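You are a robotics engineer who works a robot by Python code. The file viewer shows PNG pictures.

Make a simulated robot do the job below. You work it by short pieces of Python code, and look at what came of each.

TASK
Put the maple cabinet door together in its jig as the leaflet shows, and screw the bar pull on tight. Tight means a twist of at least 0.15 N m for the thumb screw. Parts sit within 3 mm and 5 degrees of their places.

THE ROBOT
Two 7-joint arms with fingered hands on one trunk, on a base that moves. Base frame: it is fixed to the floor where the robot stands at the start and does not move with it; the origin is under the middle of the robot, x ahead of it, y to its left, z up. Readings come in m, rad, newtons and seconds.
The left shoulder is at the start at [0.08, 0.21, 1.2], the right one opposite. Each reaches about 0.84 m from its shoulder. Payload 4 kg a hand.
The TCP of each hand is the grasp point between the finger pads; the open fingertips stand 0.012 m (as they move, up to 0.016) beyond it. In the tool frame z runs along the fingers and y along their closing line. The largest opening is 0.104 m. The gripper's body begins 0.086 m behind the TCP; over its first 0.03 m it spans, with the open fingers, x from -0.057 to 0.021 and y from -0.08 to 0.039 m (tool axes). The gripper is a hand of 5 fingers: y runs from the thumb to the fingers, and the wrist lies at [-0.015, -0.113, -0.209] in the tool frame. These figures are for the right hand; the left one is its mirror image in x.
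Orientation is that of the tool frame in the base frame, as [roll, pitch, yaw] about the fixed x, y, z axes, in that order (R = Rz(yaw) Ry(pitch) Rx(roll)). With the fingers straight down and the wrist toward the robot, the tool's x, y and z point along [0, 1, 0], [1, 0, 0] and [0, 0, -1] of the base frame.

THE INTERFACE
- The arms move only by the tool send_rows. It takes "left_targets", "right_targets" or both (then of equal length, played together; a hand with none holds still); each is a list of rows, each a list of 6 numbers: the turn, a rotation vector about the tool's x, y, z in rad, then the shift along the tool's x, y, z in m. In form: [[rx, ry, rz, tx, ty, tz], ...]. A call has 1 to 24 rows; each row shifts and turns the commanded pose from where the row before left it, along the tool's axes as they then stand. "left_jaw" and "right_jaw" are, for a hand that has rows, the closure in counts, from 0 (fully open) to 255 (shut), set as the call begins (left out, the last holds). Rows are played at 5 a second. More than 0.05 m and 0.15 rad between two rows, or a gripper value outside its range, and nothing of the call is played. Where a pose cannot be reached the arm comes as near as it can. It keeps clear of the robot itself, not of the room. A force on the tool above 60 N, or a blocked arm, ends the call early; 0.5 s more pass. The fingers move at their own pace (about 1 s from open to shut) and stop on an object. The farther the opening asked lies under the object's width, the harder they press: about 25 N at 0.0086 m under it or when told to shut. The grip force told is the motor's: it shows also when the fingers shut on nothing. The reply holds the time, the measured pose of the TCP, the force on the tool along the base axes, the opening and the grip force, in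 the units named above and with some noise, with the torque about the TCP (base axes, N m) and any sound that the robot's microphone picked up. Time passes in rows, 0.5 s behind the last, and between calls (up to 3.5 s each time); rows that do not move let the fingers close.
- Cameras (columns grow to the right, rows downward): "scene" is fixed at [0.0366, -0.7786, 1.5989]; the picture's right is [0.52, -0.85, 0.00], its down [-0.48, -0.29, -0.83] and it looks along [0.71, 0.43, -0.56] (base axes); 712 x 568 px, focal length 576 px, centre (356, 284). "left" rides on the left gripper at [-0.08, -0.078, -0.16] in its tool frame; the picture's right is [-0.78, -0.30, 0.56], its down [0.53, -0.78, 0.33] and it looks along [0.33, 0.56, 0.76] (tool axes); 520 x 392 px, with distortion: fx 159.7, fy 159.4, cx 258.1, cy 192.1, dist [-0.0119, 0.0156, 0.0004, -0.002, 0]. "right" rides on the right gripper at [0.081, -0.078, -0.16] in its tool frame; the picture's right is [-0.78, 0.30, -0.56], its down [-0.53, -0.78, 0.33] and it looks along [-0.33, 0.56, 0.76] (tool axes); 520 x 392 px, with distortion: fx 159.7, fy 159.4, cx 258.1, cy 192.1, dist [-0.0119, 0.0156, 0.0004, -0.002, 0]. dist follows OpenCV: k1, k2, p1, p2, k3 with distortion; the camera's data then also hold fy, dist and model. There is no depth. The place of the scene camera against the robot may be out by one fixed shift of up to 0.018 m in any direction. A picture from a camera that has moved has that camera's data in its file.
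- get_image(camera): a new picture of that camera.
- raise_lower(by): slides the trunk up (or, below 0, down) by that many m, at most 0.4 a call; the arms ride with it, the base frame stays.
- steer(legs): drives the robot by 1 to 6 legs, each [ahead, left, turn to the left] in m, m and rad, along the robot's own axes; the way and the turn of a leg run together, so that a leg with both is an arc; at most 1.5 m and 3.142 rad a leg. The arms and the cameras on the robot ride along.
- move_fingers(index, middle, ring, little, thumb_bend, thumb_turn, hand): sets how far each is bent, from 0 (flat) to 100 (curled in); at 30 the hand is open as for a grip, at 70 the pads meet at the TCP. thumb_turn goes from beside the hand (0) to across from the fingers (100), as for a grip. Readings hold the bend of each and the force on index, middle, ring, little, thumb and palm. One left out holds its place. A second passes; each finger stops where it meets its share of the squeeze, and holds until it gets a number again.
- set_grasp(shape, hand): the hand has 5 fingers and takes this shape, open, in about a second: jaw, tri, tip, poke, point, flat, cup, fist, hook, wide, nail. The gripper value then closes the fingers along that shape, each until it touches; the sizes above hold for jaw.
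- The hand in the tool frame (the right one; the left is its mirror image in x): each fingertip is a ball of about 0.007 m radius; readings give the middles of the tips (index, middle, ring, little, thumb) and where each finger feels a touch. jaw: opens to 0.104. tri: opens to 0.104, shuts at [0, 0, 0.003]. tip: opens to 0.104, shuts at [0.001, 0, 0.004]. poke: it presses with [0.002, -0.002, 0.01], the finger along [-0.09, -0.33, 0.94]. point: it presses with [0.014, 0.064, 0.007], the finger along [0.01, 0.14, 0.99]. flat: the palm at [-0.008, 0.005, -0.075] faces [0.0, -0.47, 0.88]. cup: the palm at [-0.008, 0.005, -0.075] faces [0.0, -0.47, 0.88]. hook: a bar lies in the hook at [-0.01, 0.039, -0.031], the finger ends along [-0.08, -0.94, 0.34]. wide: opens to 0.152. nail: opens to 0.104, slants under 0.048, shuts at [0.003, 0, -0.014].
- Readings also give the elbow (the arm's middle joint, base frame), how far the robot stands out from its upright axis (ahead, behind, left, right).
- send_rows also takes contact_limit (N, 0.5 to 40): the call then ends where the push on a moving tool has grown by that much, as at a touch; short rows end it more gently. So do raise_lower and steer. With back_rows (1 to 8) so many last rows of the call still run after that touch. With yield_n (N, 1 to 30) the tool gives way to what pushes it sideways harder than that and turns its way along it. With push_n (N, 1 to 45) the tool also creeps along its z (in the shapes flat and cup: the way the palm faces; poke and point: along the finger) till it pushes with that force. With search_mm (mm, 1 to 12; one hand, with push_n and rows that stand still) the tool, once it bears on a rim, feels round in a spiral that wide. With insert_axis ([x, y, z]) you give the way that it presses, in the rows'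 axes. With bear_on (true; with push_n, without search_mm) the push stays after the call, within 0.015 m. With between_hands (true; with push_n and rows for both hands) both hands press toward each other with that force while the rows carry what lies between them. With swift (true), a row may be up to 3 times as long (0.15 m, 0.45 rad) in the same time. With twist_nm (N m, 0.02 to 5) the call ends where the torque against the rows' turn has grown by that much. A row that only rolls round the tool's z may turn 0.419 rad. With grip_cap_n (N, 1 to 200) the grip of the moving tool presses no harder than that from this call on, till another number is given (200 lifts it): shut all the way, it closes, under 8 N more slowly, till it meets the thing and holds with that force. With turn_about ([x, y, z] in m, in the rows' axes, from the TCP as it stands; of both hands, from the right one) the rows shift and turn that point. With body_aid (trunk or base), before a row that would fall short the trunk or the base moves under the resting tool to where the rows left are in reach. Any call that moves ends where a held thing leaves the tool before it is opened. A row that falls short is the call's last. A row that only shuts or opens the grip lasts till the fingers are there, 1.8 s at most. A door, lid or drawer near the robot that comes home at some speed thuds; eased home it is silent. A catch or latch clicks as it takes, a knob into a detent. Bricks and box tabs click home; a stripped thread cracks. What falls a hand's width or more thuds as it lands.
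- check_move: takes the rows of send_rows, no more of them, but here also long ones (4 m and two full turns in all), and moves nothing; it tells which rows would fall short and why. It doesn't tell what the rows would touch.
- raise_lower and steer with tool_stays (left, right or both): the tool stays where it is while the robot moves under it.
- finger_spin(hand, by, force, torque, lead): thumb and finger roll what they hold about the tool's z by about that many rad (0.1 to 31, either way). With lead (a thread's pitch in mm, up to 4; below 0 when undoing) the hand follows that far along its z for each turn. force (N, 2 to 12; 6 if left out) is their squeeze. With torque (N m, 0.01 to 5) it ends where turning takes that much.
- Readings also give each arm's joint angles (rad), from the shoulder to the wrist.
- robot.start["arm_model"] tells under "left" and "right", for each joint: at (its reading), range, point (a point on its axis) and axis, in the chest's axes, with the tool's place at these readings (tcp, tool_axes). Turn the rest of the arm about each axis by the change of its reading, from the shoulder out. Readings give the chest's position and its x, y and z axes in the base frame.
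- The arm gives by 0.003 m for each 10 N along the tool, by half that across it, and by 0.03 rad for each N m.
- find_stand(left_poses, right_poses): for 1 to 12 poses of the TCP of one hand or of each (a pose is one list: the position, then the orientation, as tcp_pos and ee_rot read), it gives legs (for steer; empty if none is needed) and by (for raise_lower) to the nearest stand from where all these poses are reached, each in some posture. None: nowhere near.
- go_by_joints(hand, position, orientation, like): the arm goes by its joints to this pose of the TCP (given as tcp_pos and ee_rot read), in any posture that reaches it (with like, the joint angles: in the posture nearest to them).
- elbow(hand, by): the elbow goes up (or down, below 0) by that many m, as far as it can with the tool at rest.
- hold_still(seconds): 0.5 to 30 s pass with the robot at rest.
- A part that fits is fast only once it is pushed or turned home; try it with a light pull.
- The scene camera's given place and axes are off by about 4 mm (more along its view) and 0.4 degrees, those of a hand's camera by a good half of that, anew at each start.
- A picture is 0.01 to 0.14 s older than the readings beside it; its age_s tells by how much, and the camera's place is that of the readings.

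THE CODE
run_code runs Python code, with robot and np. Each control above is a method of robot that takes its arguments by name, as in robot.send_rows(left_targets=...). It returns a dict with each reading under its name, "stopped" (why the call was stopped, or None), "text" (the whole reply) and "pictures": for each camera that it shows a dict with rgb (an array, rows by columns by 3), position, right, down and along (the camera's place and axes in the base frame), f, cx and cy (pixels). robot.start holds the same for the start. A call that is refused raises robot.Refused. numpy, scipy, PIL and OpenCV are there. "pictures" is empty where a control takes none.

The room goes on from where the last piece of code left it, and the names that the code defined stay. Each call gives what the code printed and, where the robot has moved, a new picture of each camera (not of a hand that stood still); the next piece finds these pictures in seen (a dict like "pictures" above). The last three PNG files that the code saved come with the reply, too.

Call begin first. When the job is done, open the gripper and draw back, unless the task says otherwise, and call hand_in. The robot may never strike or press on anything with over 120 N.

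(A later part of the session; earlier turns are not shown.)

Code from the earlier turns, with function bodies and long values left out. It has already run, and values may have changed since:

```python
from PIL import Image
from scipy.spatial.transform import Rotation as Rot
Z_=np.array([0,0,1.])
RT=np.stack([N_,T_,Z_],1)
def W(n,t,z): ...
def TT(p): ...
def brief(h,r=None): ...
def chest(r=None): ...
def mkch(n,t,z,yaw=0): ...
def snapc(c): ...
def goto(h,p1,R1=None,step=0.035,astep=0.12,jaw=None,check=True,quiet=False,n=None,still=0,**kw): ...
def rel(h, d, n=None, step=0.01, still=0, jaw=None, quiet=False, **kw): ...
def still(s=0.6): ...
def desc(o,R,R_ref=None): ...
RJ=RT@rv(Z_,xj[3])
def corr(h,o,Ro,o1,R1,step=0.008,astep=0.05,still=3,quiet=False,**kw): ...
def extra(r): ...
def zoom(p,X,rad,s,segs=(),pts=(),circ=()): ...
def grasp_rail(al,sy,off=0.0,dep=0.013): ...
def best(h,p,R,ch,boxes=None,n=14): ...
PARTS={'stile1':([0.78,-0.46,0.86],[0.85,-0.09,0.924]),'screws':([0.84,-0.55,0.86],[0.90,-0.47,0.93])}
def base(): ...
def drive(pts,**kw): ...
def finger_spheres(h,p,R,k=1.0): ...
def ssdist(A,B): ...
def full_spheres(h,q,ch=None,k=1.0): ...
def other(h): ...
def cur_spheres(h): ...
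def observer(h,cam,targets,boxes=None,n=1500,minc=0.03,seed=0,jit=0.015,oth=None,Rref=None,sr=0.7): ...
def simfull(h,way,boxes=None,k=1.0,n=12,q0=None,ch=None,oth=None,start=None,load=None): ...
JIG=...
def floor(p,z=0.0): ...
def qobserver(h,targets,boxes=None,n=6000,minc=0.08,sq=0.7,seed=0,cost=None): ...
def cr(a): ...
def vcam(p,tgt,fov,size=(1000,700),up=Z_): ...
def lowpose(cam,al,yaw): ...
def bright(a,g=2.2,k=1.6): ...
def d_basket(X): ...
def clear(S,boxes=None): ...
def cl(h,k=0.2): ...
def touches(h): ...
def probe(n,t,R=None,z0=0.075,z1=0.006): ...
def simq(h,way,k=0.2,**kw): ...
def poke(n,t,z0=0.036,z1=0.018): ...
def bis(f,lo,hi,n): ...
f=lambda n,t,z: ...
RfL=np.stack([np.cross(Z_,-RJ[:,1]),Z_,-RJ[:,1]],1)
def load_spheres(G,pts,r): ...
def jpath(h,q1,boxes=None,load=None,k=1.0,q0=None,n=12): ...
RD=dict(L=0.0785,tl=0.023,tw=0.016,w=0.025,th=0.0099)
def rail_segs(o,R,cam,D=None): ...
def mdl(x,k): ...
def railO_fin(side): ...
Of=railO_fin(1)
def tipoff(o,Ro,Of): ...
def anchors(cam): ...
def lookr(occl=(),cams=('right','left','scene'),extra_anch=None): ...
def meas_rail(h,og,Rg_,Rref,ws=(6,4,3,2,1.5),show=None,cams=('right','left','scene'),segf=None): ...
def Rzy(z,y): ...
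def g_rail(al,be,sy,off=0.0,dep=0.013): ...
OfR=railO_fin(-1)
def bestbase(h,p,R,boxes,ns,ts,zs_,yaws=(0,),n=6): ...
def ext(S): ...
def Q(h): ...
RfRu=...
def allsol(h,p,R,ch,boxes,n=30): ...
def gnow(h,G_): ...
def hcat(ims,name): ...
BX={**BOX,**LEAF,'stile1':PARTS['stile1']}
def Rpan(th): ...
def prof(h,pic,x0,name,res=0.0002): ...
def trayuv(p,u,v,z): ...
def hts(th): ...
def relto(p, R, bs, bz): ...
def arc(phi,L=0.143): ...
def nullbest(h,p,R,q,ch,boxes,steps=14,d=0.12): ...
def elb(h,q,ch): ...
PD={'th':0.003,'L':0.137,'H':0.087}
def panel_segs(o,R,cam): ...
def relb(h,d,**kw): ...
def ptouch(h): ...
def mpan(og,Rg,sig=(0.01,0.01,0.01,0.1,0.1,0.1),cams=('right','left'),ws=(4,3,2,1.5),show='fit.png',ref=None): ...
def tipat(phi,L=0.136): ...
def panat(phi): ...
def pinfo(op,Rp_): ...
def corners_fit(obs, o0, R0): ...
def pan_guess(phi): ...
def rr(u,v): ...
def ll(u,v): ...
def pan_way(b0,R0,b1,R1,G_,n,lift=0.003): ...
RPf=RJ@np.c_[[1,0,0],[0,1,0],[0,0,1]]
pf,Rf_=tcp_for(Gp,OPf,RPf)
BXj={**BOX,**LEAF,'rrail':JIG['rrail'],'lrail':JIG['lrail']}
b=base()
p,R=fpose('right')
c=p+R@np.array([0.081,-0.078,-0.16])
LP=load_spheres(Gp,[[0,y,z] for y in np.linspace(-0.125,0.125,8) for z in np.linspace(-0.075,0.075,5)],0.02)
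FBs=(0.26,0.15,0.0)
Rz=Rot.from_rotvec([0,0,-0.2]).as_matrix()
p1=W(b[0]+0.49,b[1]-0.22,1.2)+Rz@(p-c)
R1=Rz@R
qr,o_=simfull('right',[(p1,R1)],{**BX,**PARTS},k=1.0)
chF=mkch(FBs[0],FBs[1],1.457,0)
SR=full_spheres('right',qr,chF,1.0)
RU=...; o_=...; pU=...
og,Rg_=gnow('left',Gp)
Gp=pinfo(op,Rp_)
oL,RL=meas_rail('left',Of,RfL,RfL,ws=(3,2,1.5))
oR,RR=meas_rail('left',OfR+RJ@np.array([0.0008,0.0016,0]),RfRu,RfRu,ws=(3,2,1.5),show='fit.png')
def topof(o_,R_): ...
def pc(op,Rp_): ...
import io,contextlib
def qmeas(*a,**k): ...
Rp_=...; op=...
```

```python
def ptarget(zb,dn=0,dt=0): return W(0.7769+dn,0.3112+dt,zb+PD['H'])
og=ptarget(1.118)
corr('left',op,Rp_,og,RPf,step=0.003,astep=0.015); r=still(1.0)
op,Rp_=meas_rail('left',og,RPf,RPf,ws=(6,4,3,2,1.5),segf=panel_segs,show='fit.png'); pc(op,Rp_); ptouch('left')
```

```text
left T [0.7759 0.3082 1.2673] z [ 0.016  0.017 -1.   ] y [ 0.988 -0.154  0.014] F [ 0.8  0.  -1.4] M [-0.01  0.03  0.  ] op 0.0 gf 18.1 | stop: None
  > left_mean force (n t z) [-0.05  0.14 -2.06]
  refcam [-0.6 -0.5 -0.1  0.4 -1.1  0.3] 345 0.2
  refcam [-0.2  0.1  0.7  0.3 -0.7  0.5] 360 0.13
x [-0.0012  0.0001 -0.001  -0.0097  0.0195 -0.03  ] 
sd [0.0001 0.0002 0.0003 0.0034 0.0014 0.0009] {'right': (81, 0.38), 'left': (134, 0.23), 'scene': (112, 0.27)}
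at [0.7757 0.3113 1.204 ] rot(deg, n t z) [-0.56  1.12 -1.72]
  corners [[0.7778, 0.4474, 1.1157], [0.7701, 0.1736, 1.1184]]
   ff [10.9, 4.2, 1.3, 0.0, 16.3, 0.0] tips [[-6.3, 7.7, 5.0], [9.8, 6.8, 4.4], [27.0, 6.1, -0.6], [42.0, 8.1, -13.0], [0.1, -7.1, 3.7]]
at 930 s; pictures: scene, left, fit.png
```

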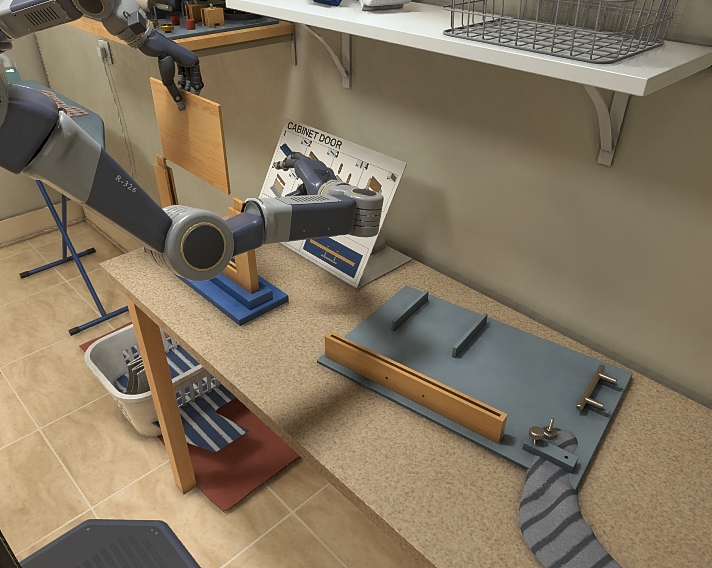

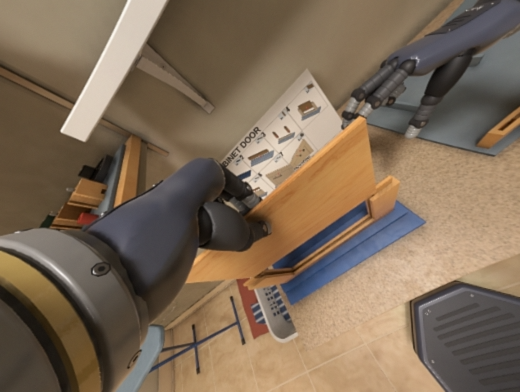

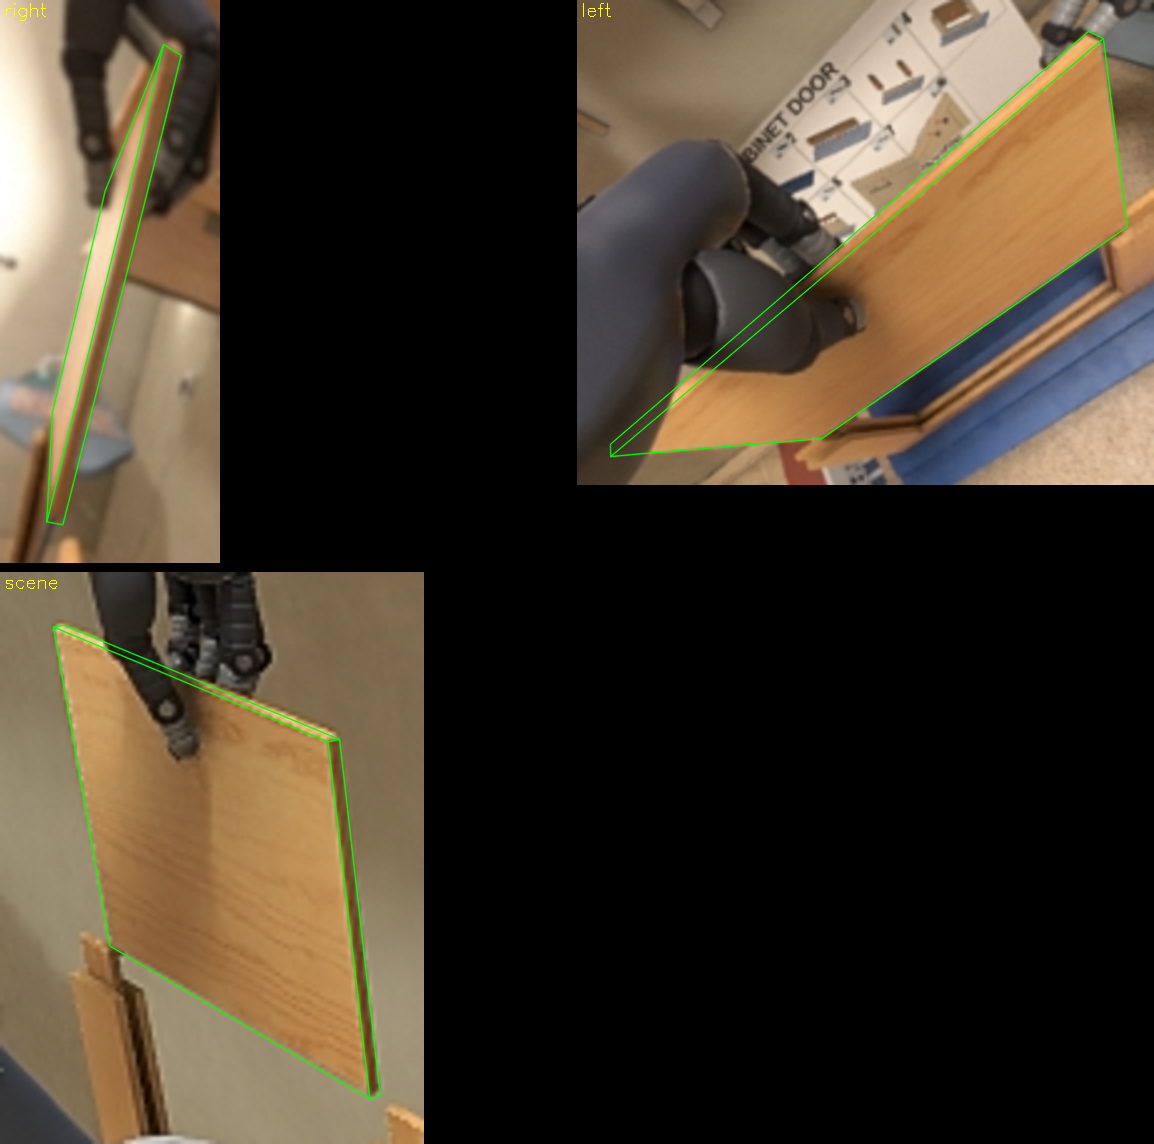

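```python
def pstep(zb,dn=0,dt=0,R=None,lim=None,show=None):
    global op,Rp_
    R=RPf if R is None else R
    og=W(0.7769+dn,0.3112+dt,zb)+PD['H']*R[:,2]
    kw={'contact_limit':lim} if lim else {}
    r=corr('left',op,Rp_,og,R,step=0.003,astep=0.012,quiet=True,**kw); s=r['stopped'] if r else None
    r=still(0.7)
    if s: print('STOP',s[:60])
    g0,gR=gnow('left',Gp)
    op,Rp_=qmeas('left',og if not s else np.r_[og[:2],g0[2]],R,RPf,ws=(6,4,3,2,1.5),segf=panel_segs,show=show); desc(op,Rp_,RPf); pc(op,Rp_); ptouch('left'); print('   F',np.round(RT.T@np.array(r['left_ft_force']),1))
pstep(1.118)
pstep(1.095,lim=3,show='fit.png')
```

```text
at [0.7774 0.3111 1.2052] rot(deg, n t z) [ 0.3  -0.13 -0.08]
  corners [[0.7775, 0.4486, 1.1189], [0.7777, 0.1746, 1.1175]]
   ff [10.8, 4.2, 1.4, 0.1, 16.3, 0.1] tips [[-6.3, 7.7, 5.0], [9.8, 6.8, 4.4], [27.0, 6.1, -0.6], [42.0, 8.1, -13.0], [0.1, -7.1, 3.7]]
   F [-0.2 -0.4 -2.1]
at [0.777  0.3122 1.1828] rot(deg, n t z) [ 0.27 -0.11  0.69]
  corners [[0.7753, 0.4496, 1.0964], [0.7791, 0.1756, 1.0951]]
   ff [11.0, 4.4, 1.1, 0.0, 16.6, 0.1] tips [[-6.3, 7.7, 5.0], [12.5, 6.7, 3.0], [27.6, 4.7, -0.4], [42.0, 8.1, -13.0], [0.1, -7.1, 3.7]]
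   F [ 0.1 -1.  -2.4]
at 936 s; pictures: scene, left, fit.png
```

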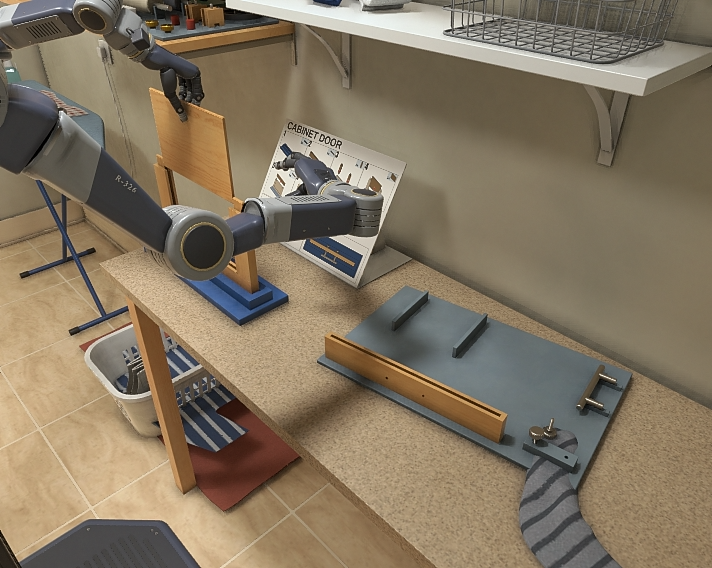

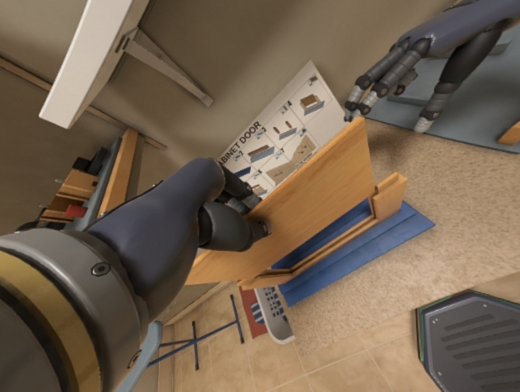

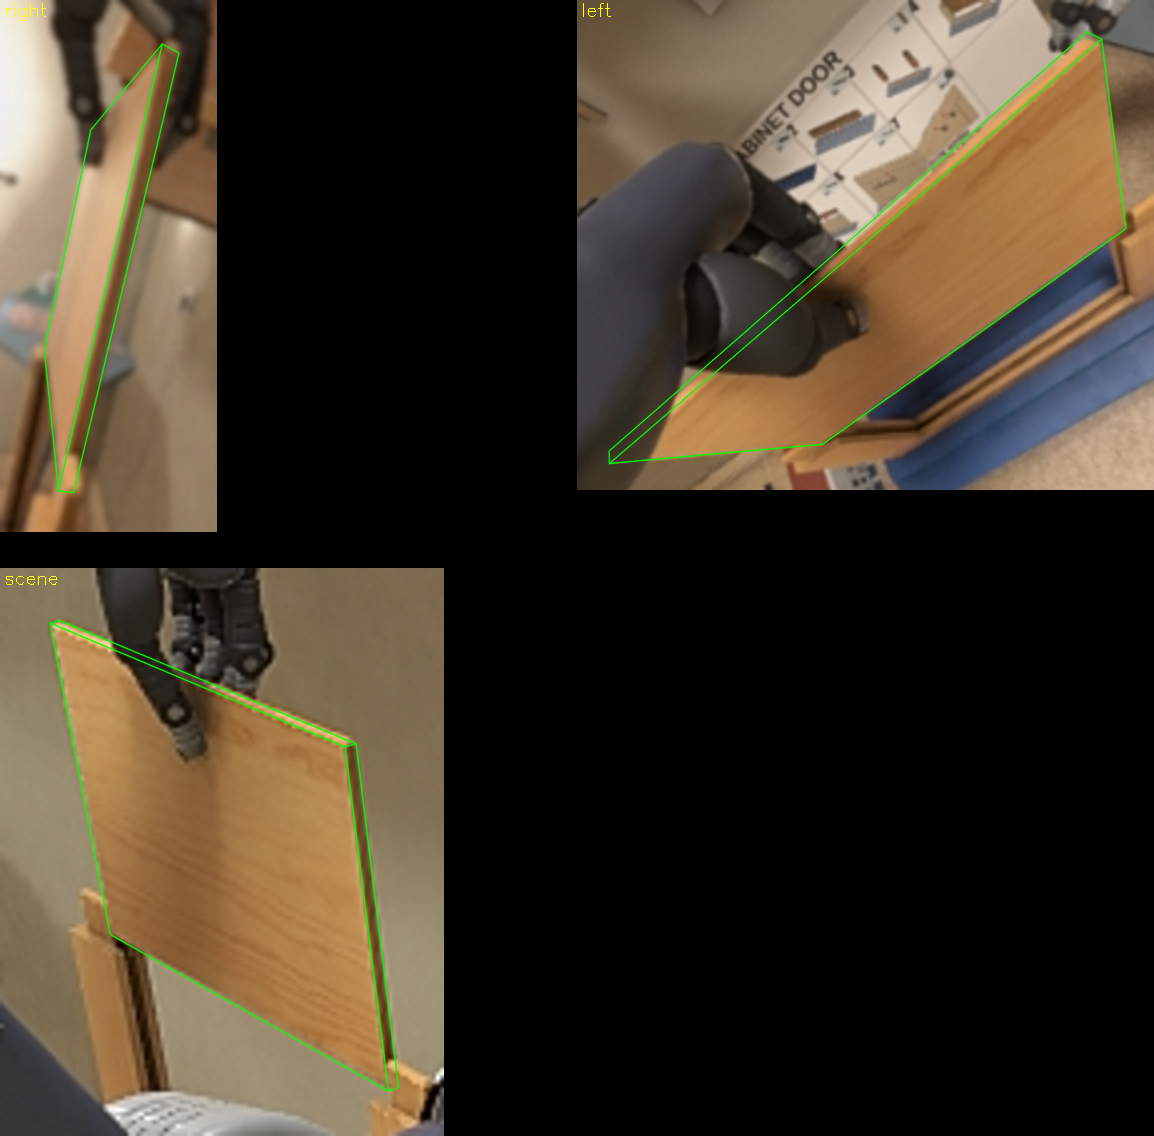

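```python
pstep(1.092,lim=3)
def cz():
    pr=snapc('right'); pl=snapc('left'); ps=snapc('scene')
    A=W(0.777,0.176,1.095); B=W(0.777,0.447,1.095)
    r1=[zoom(pr,A,22,12),zoom(pr,B,18,14),zoom(ps,A,22,12)]
    r2=[zoom(pl,A,22,12),zoom(pl,B,22,12),zoom(ps,B,22,12)]
    def row(ims):
        H_=max(i.shape[0] for i in ims); return np.hstack([np.pad(i,((0,H_-i.shape[0]),(0,6),(0,0))) for i in ims])
    a,b=row(r1),row(r2); w=max(a.shape[1],b.shape[1])
    Image.fromarray(np.vstack([np.pad(x,((0,6),(0,w-x.shape[1]),(0,0))) for x in (a,b)])).save('z.png')
cz()
```

```text
at [0.7771 0.3107 1.178 ] rot(deg, n t z) [-0.24 -0.26 -0.7 ]
  corners [[0.7789, 0.4473, 1.0905], [0.7761, 0.1733, 1.0916]]
   ff [11.4, 4.3, 1.3, 0.0, 17.2, 0.0] tips [[-6.5, 8.3, 4.1], [11.5, 7.2, 4.1], [27.6, 4.7, -0.4], [42.0, 8.1, -13.0], [-0.3, -8.0, 4.3]]
   F [ 0.7 -0.4 -1.5]
at 938 s; pictures: scene, left, z.png
```

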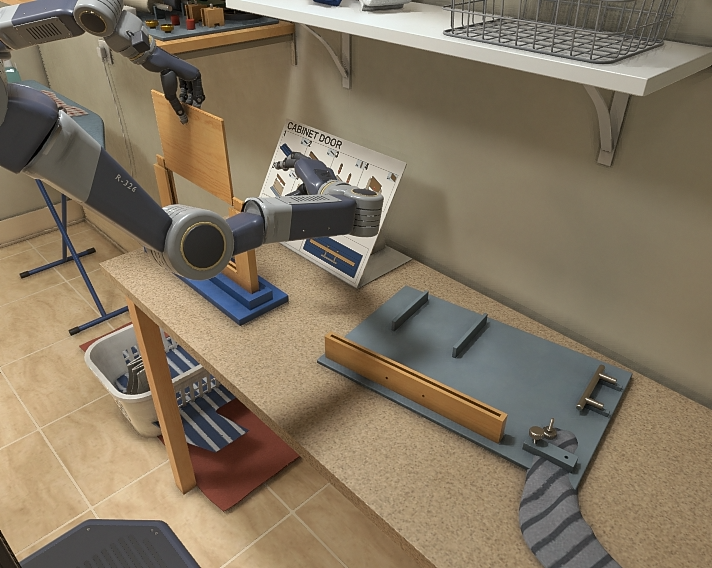

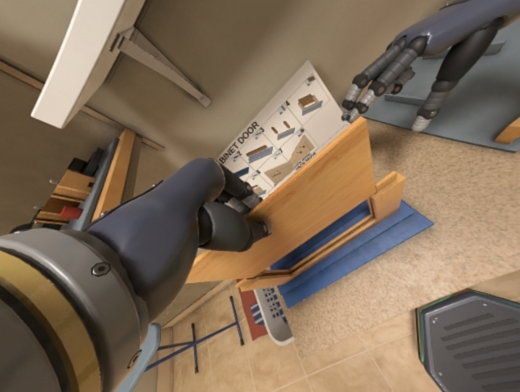

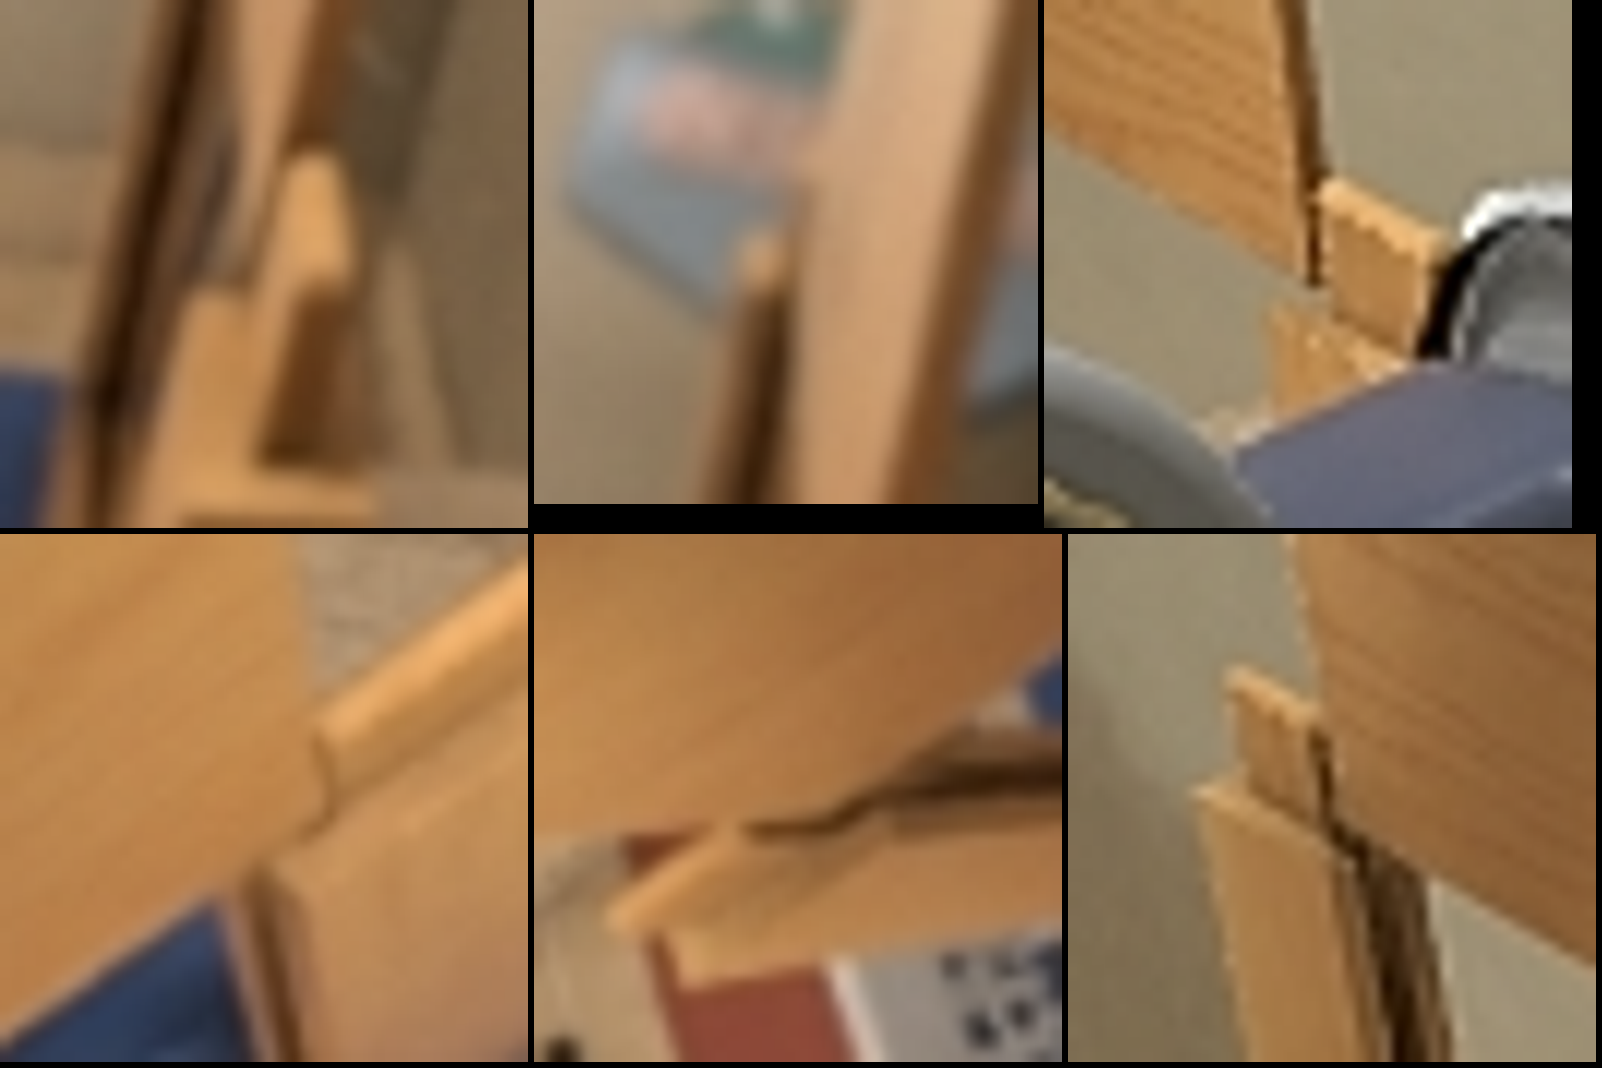

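```python
def cerr(): 
    return np.array([TT(op+Rp_@np.array([0,sy*PD['L'],-PD['H']]))[0]-n0 for sy,n0 in ((1,0.7769),(-1,0.7769))])
for i in range(4):
    pstep(1.0925,lim=3)
    if np.abs(cerr()).max()<0.0007: break
print(cerr())
if np.abs(cerr()).max()<0.001:
    r=relb('left',-0.012*Z_,step=0.0015,still=1,contact_limit=2.5)
    r=still(0.6); brief('left')
    op,Rp_=qmeas('left',np.r_[op[:2],gnow('left',Gp)[0][2]],Rp_,RPf,ws=(6,4,3,2,1.5),segf=panel_segs); desc(op,Rp_,RPf); pc(op,Rp_); ptouch('left')
cz()
```

```text
at [0.7772 0.3112 1.1785] rot(deg, n t z) [-0.31 -0.3  -0.23]
  corners [[0.7779, 0.4478, 1.0908], [0.7773, 0.1738, 1.0922]]
   ff [11.3, 4.4, 1.3, 0.0, 17.1, 0.1] tips [[-6.5, 8.3, 4.1], [11.5, 7.2, 4.1], [27.6, 4.7, -0.4], [42.0, 8.1, -13.0], [-0.3, -8.0, 4.3]]
   F [ 0.3  0.8 -2.2]
at [0.7766 0.3095 1.18  ] rot(deg, n t z) [-0.87  0.24 -0.86]
  corners [[0.778, 0.4451, 1.0909], [0.7744, 0.1712, 1.0951]]
   ff [10.9, 3.7, 1.8, 0.0, 16.3, 0.0] tips [[-6.5, 8.3, 4.1], [9.9, 6.9, 3.7], [28.8, 4.7, 0.3], [42.0, 8.1, -13.0], [-0.3, -8.0, 4.3]]
   F [-0.3 -1.  -1.3]
at [0.7768 0.3113 1.18  ] rot(deg, n t z) [-0.37 -0.11 -0.01]
  corners [[0.7768, 0.4478, 1.0921], [0.7772, 0.1738, 1.0939]]
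   ff [11.0, 3.5, 1.9, 0.1, 16.3, 0.0] tips [[-6.5, 8.3, 4.1], [9.9, 6.9, 3.7], [28.8, 4.7, 0.3], [42.0, 8.1, -13.0], [-0.3, -8.0, 4.3]]
   F [ 0.3 -0.8 -2.1]
[-0.0001  0.0003]
left T [0.7749 0.3085 1.2308] z [ 0.03   0.042 -0.999] y [ 0.994 -0.106  0.026] F [-0.7  0.3 -1. ] M [-0.07  0.    0.01] op 0.0 gf 18.4 | stop: None
left T [0.7749 0.3085 1.2308] z [ 0.029  0.041 -0.999] y [ 0.994 -0.105  0.025] F [-0.4  0.2 -1.1] M [-0.07  0.01  0.  ] op 0.0 gf 17.7 | stop: None
at [0.7774 0.3076 1.1677] rot(deg, n t z) [-4.11 -0.7   0.48]
  corners [[0.7771, 0.438, 1.0711], [0.7798, 0.1647, 1.0908]]
   ff [11.5, 3.2, 2.1, 0.0, 16.8, 0.1] tips [[-6.5, 8.3, 4.1], [9.9, 6.9, 3.7], [27.7, 5.1, 0.5], [42.0, 8.1, -13.0], [-0.3, -8.0, 4.3]]
at 946 s; pictures: scene, left, z.png
```

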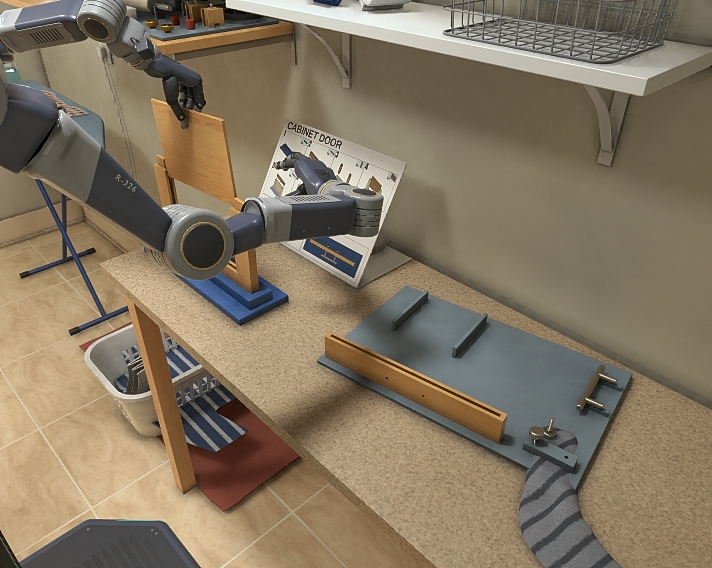

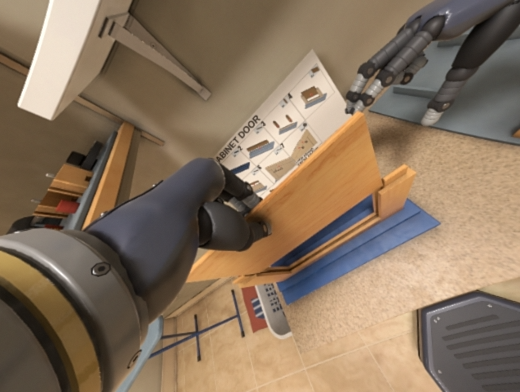

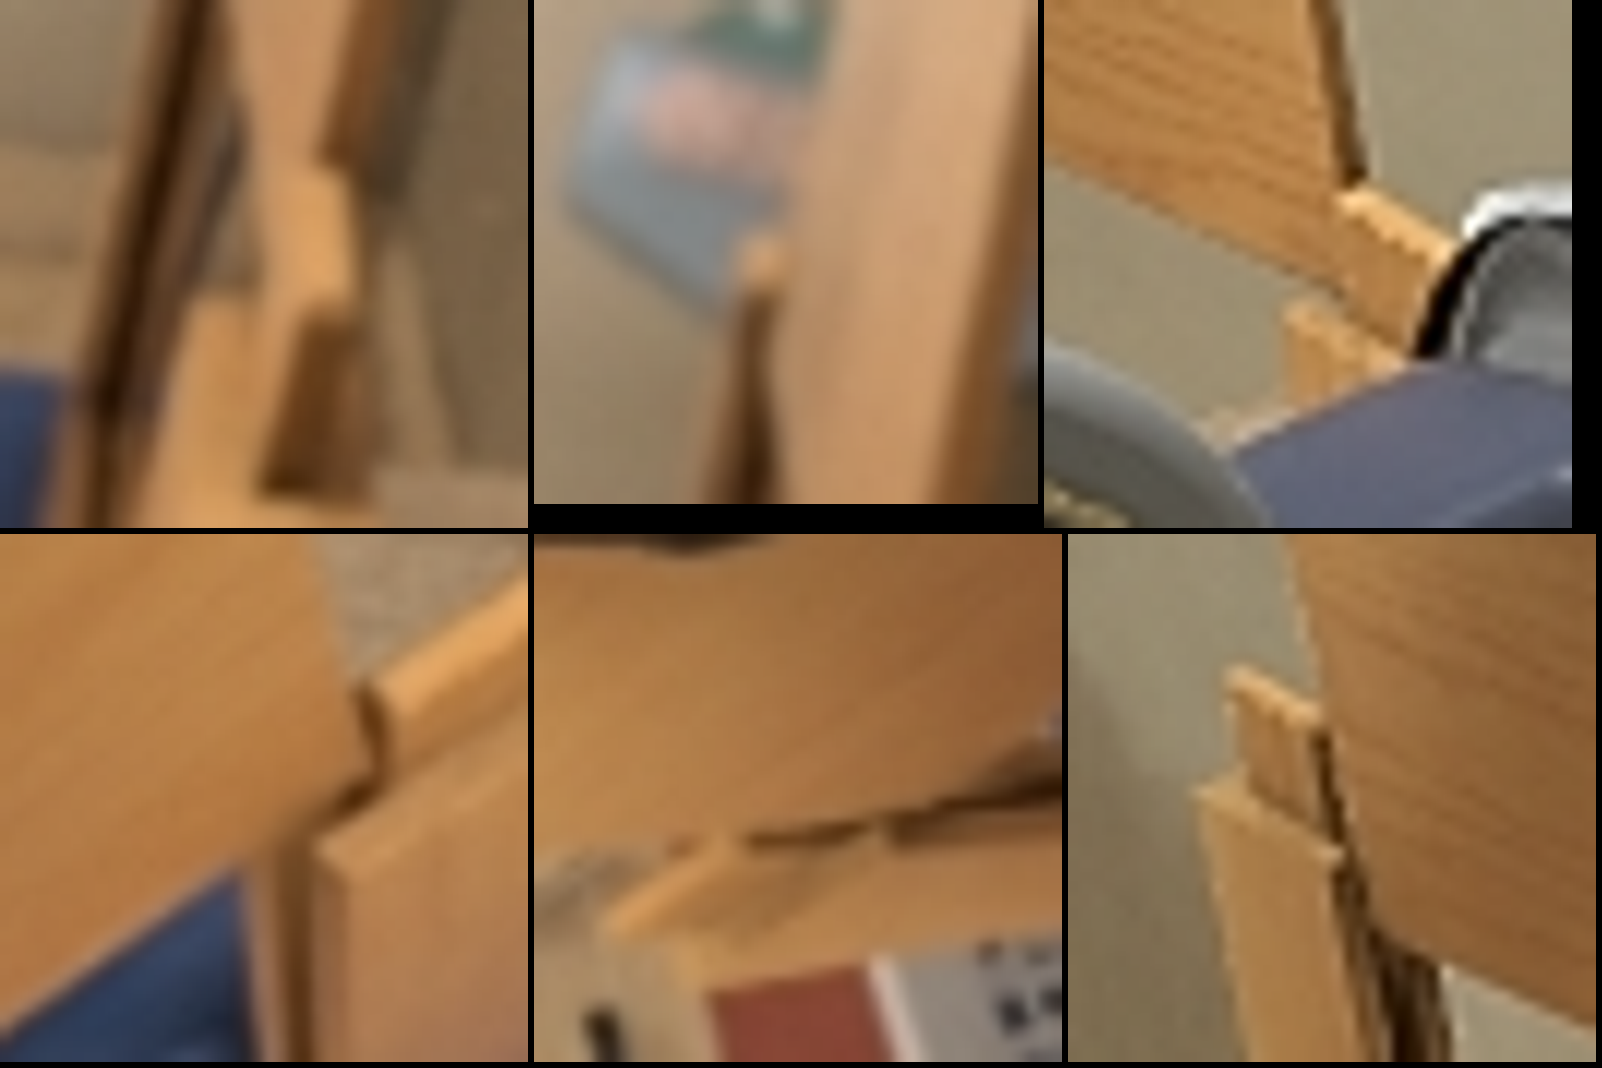

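```python
pstep(1.0945,dt=0.0005)
oR,RR=meas_rail('left',oR,RfRu,RfRu,ws=(4,3,2,1.5),show='fit.png'); print(TT(topof(oR,RR)))
cz()
```

```text
at [0.7772 0.3131 1.1864] rot(deg, n t z) [1.89 0.99 0.25]
  corners [[0.7749, 0.4528, 1.104], [0.7765, 0.179, 1.0949]]
   ff [11.2, 3.2, 2.4, 0.1, 16.8, 0.0] tips [[-6.5, 8.3, 4.1], [9.9, 6.9, 3.7], [26.8, 4.7, 0.4], [42.0, 8.1, -13.0], [-0.3, -8.0, 4.3]]
   F [-0.1 -0.5 -1.1]
  refcam [-0.7 -0.5 -0.1  0.5 -1.3 -0. ] 251 0.15
  refcam [-0.7 -0.2  0.5  0.3 -1.4 -0.7] 364 0.12
x [-0.0001 -0.0002  0.0004  0.0064  0.0034  0.0448] 
sd [0.0001 0.0003 0.0004 0.0038 0.0017 0.0062] {'right': (126, 0.37), 'left': (97, 0.56), 'scene': (13, 0.42)}
at [0.7759 0.1566 1.0098] rot(deg, n t z) [0.37 0.19 2.57]
[0.7752 0.1772 1.0885]
at 949 s; pictures: scene, left, fit.png, z.png
```

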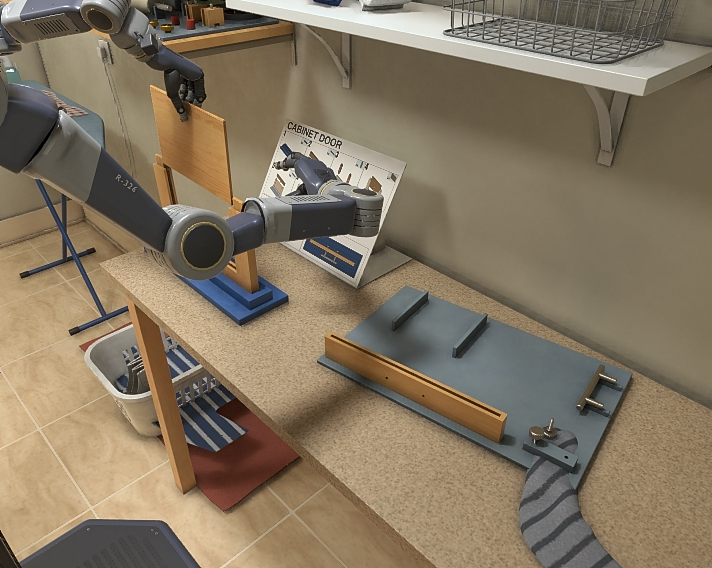

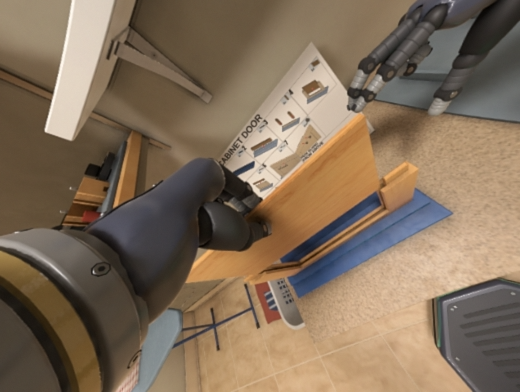

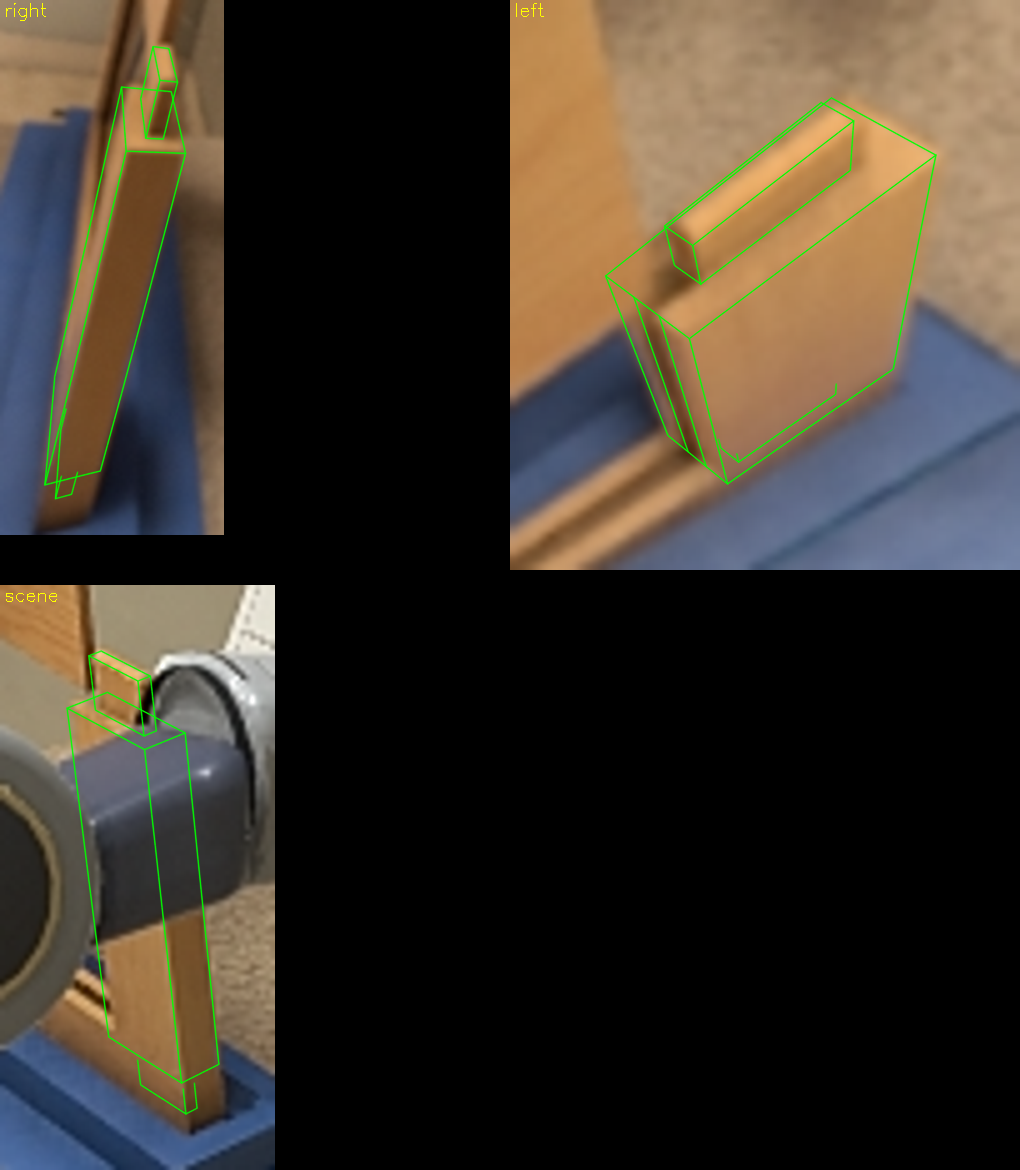

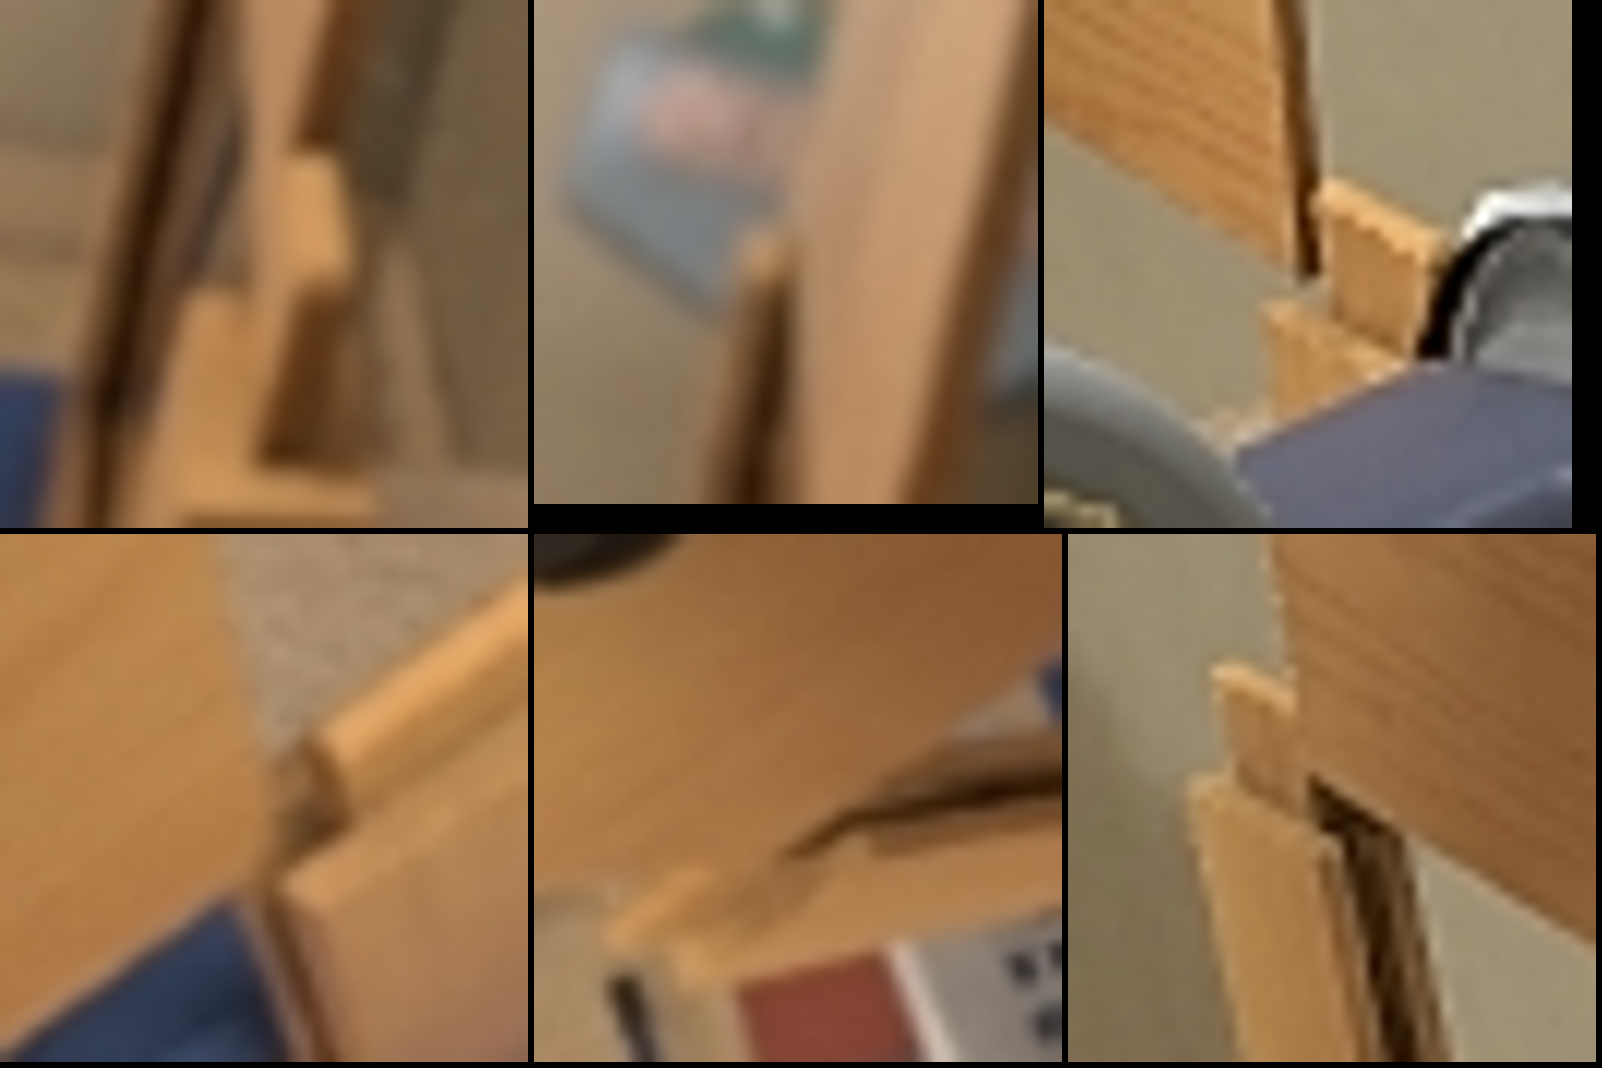

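```python
def pm(show=None,dz=0):
    global op,Rp_
    r=still(0.6)
    op,Rp_=qmeas('left',op+dz*Z_,Rp_,RPf,ws=(7,5,3,2,1.5),segf=panel_segs,show=show); desc(op,Rp_,RPf); pc(op,Rp_); ptouch('left'); print('   F',np.round(RT.T@np.array(r['left_ft_force']),1),np.round(RT.T@np.array(r['left_torque']),2))
rel('left',[-0.0002,-0.002,-0.002],step=0.001,quiet=True); pm(dz=-0.002)
rel('left',[0,0,-0.007],step=0.001,quiet=True,contact_limit=2.5); pm(dz=-0.007)
cz()
```

```text
at [0.7783 0.3091 1.1841] rot(deg, n t z) [-1.17  0.3  -2.34]
  corners [[0.7831, 0.4442, 1.0943], [0.7724, 0.1705, 1.0999]]
   ff [11.6, 2.9, 2.2, 0.0, 16.8, 0.0] tips [[-9.0, 7.2, 3.9], [9.9, 6.9, 3.7], [28.2, 5.2, 0.0], [42.0, 8.1, -13.0], [-1.1, -8.1, 4.6]]
   F [ 0.6  1.3 -1.8] [-0.03  0.    0.02]
at [0.778  0.3112 1.1797] rot(deg, n t z) [ 0.53 -0.02 -0.07]
  corners [[0.7779, 0.449, 1.0939], [0.7781, 0.175, 1.0914]]
   ff [10.7, 3.3, 2.3, 0.0, 16.3, 0.0] tips [[-4.3, 7.1, 3.8], [9.9, 6.9, 3.7], [28.2, 5.2, 0.0], [42.0, 8.1, -13.0], [1.4, -8.4, 4.0]]
   F [ 0.1  0.4 -2. ] [-0.05 -0.01  0.02]
at 953 s; pictures: scene, left, z.png
```

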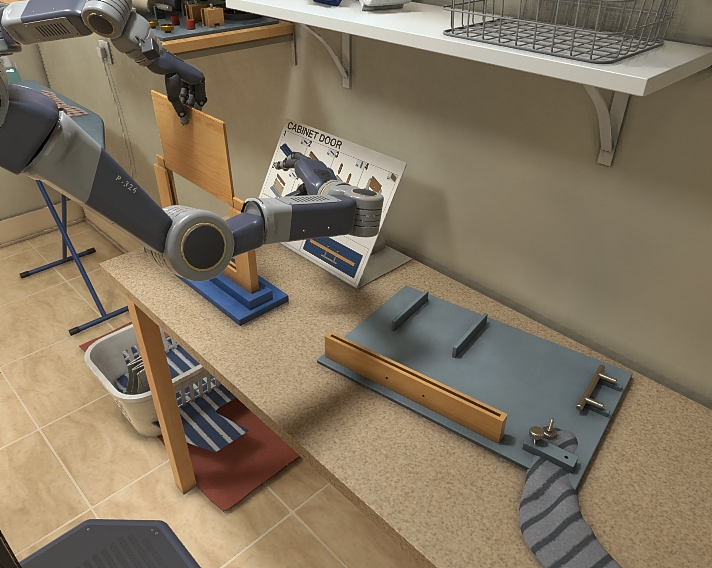

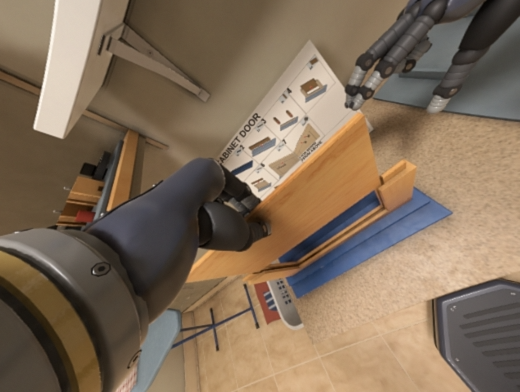

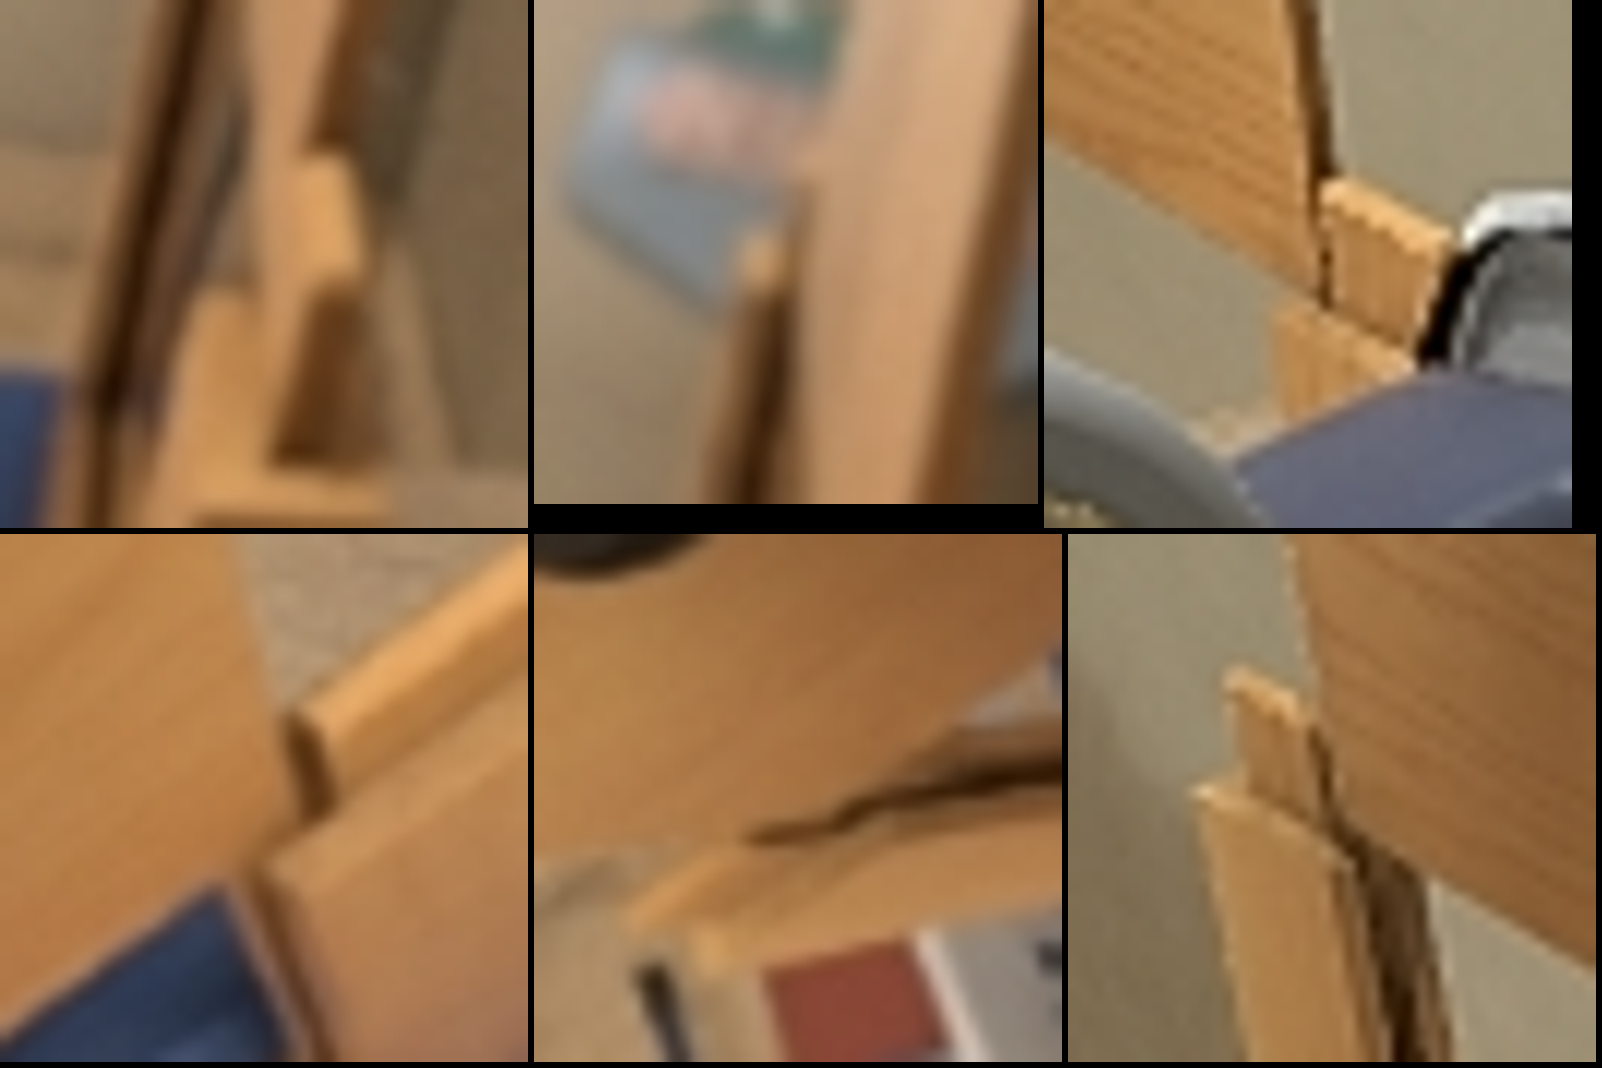

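```python
rel('left',[-0.0007,0,-0.0025],step=0.001,quiet=True,contact_limit=2.5); pm(dz=-0.0025)
rel('left',[0,0,-0.0025],step=0.001,quiet=True,contact_limit=2.5); pm(dz=-0.0025)
cz()
```

```text
at [0.7773 0.3117 1.1781] rot(deg, n t z) [ 0.98 -0.   -0.35]
  corners [[0.7779, 0.4502, 1.0935], [0.7767, 0.1762, 1.0888]]
   ff [10.9, 3.0, 1.9, 0.1, 15.8, 0.1] tips [[-2.7, 6.6, 4.2], [9.9, 6.9, 3.7], [28.2, 5.2, 0.0], [42.0, 8.1, -13.0], [1.4, -8.4, 4.0]]
   F [-0.  -0.3 -1.8] [0.02 0.01 0.  ]
at [0.7773 0.3129 1.1772] rot(deg, n t z) [ 1.41  0.19 -0.36]
  corners [[0.7776, 0.452, 1.0936], [0.7764, 0.1781, 1.0869]]
   ff [10.9, 3.2, 1.9, 0.1, 16.0, 0.1] tips [[-2.7, 6.6, 4.2], [9.9, 6.9, 3.7], [28.2, 5.2, 0.0], [42.0, 8.1, -13.0], [1.4, -8.4, 4.0]]
   F [-0.2 -0.3 -0.9] [-0.01 -0.01 -0.01]
at 956 s; pictures: scene, left, z.png
```

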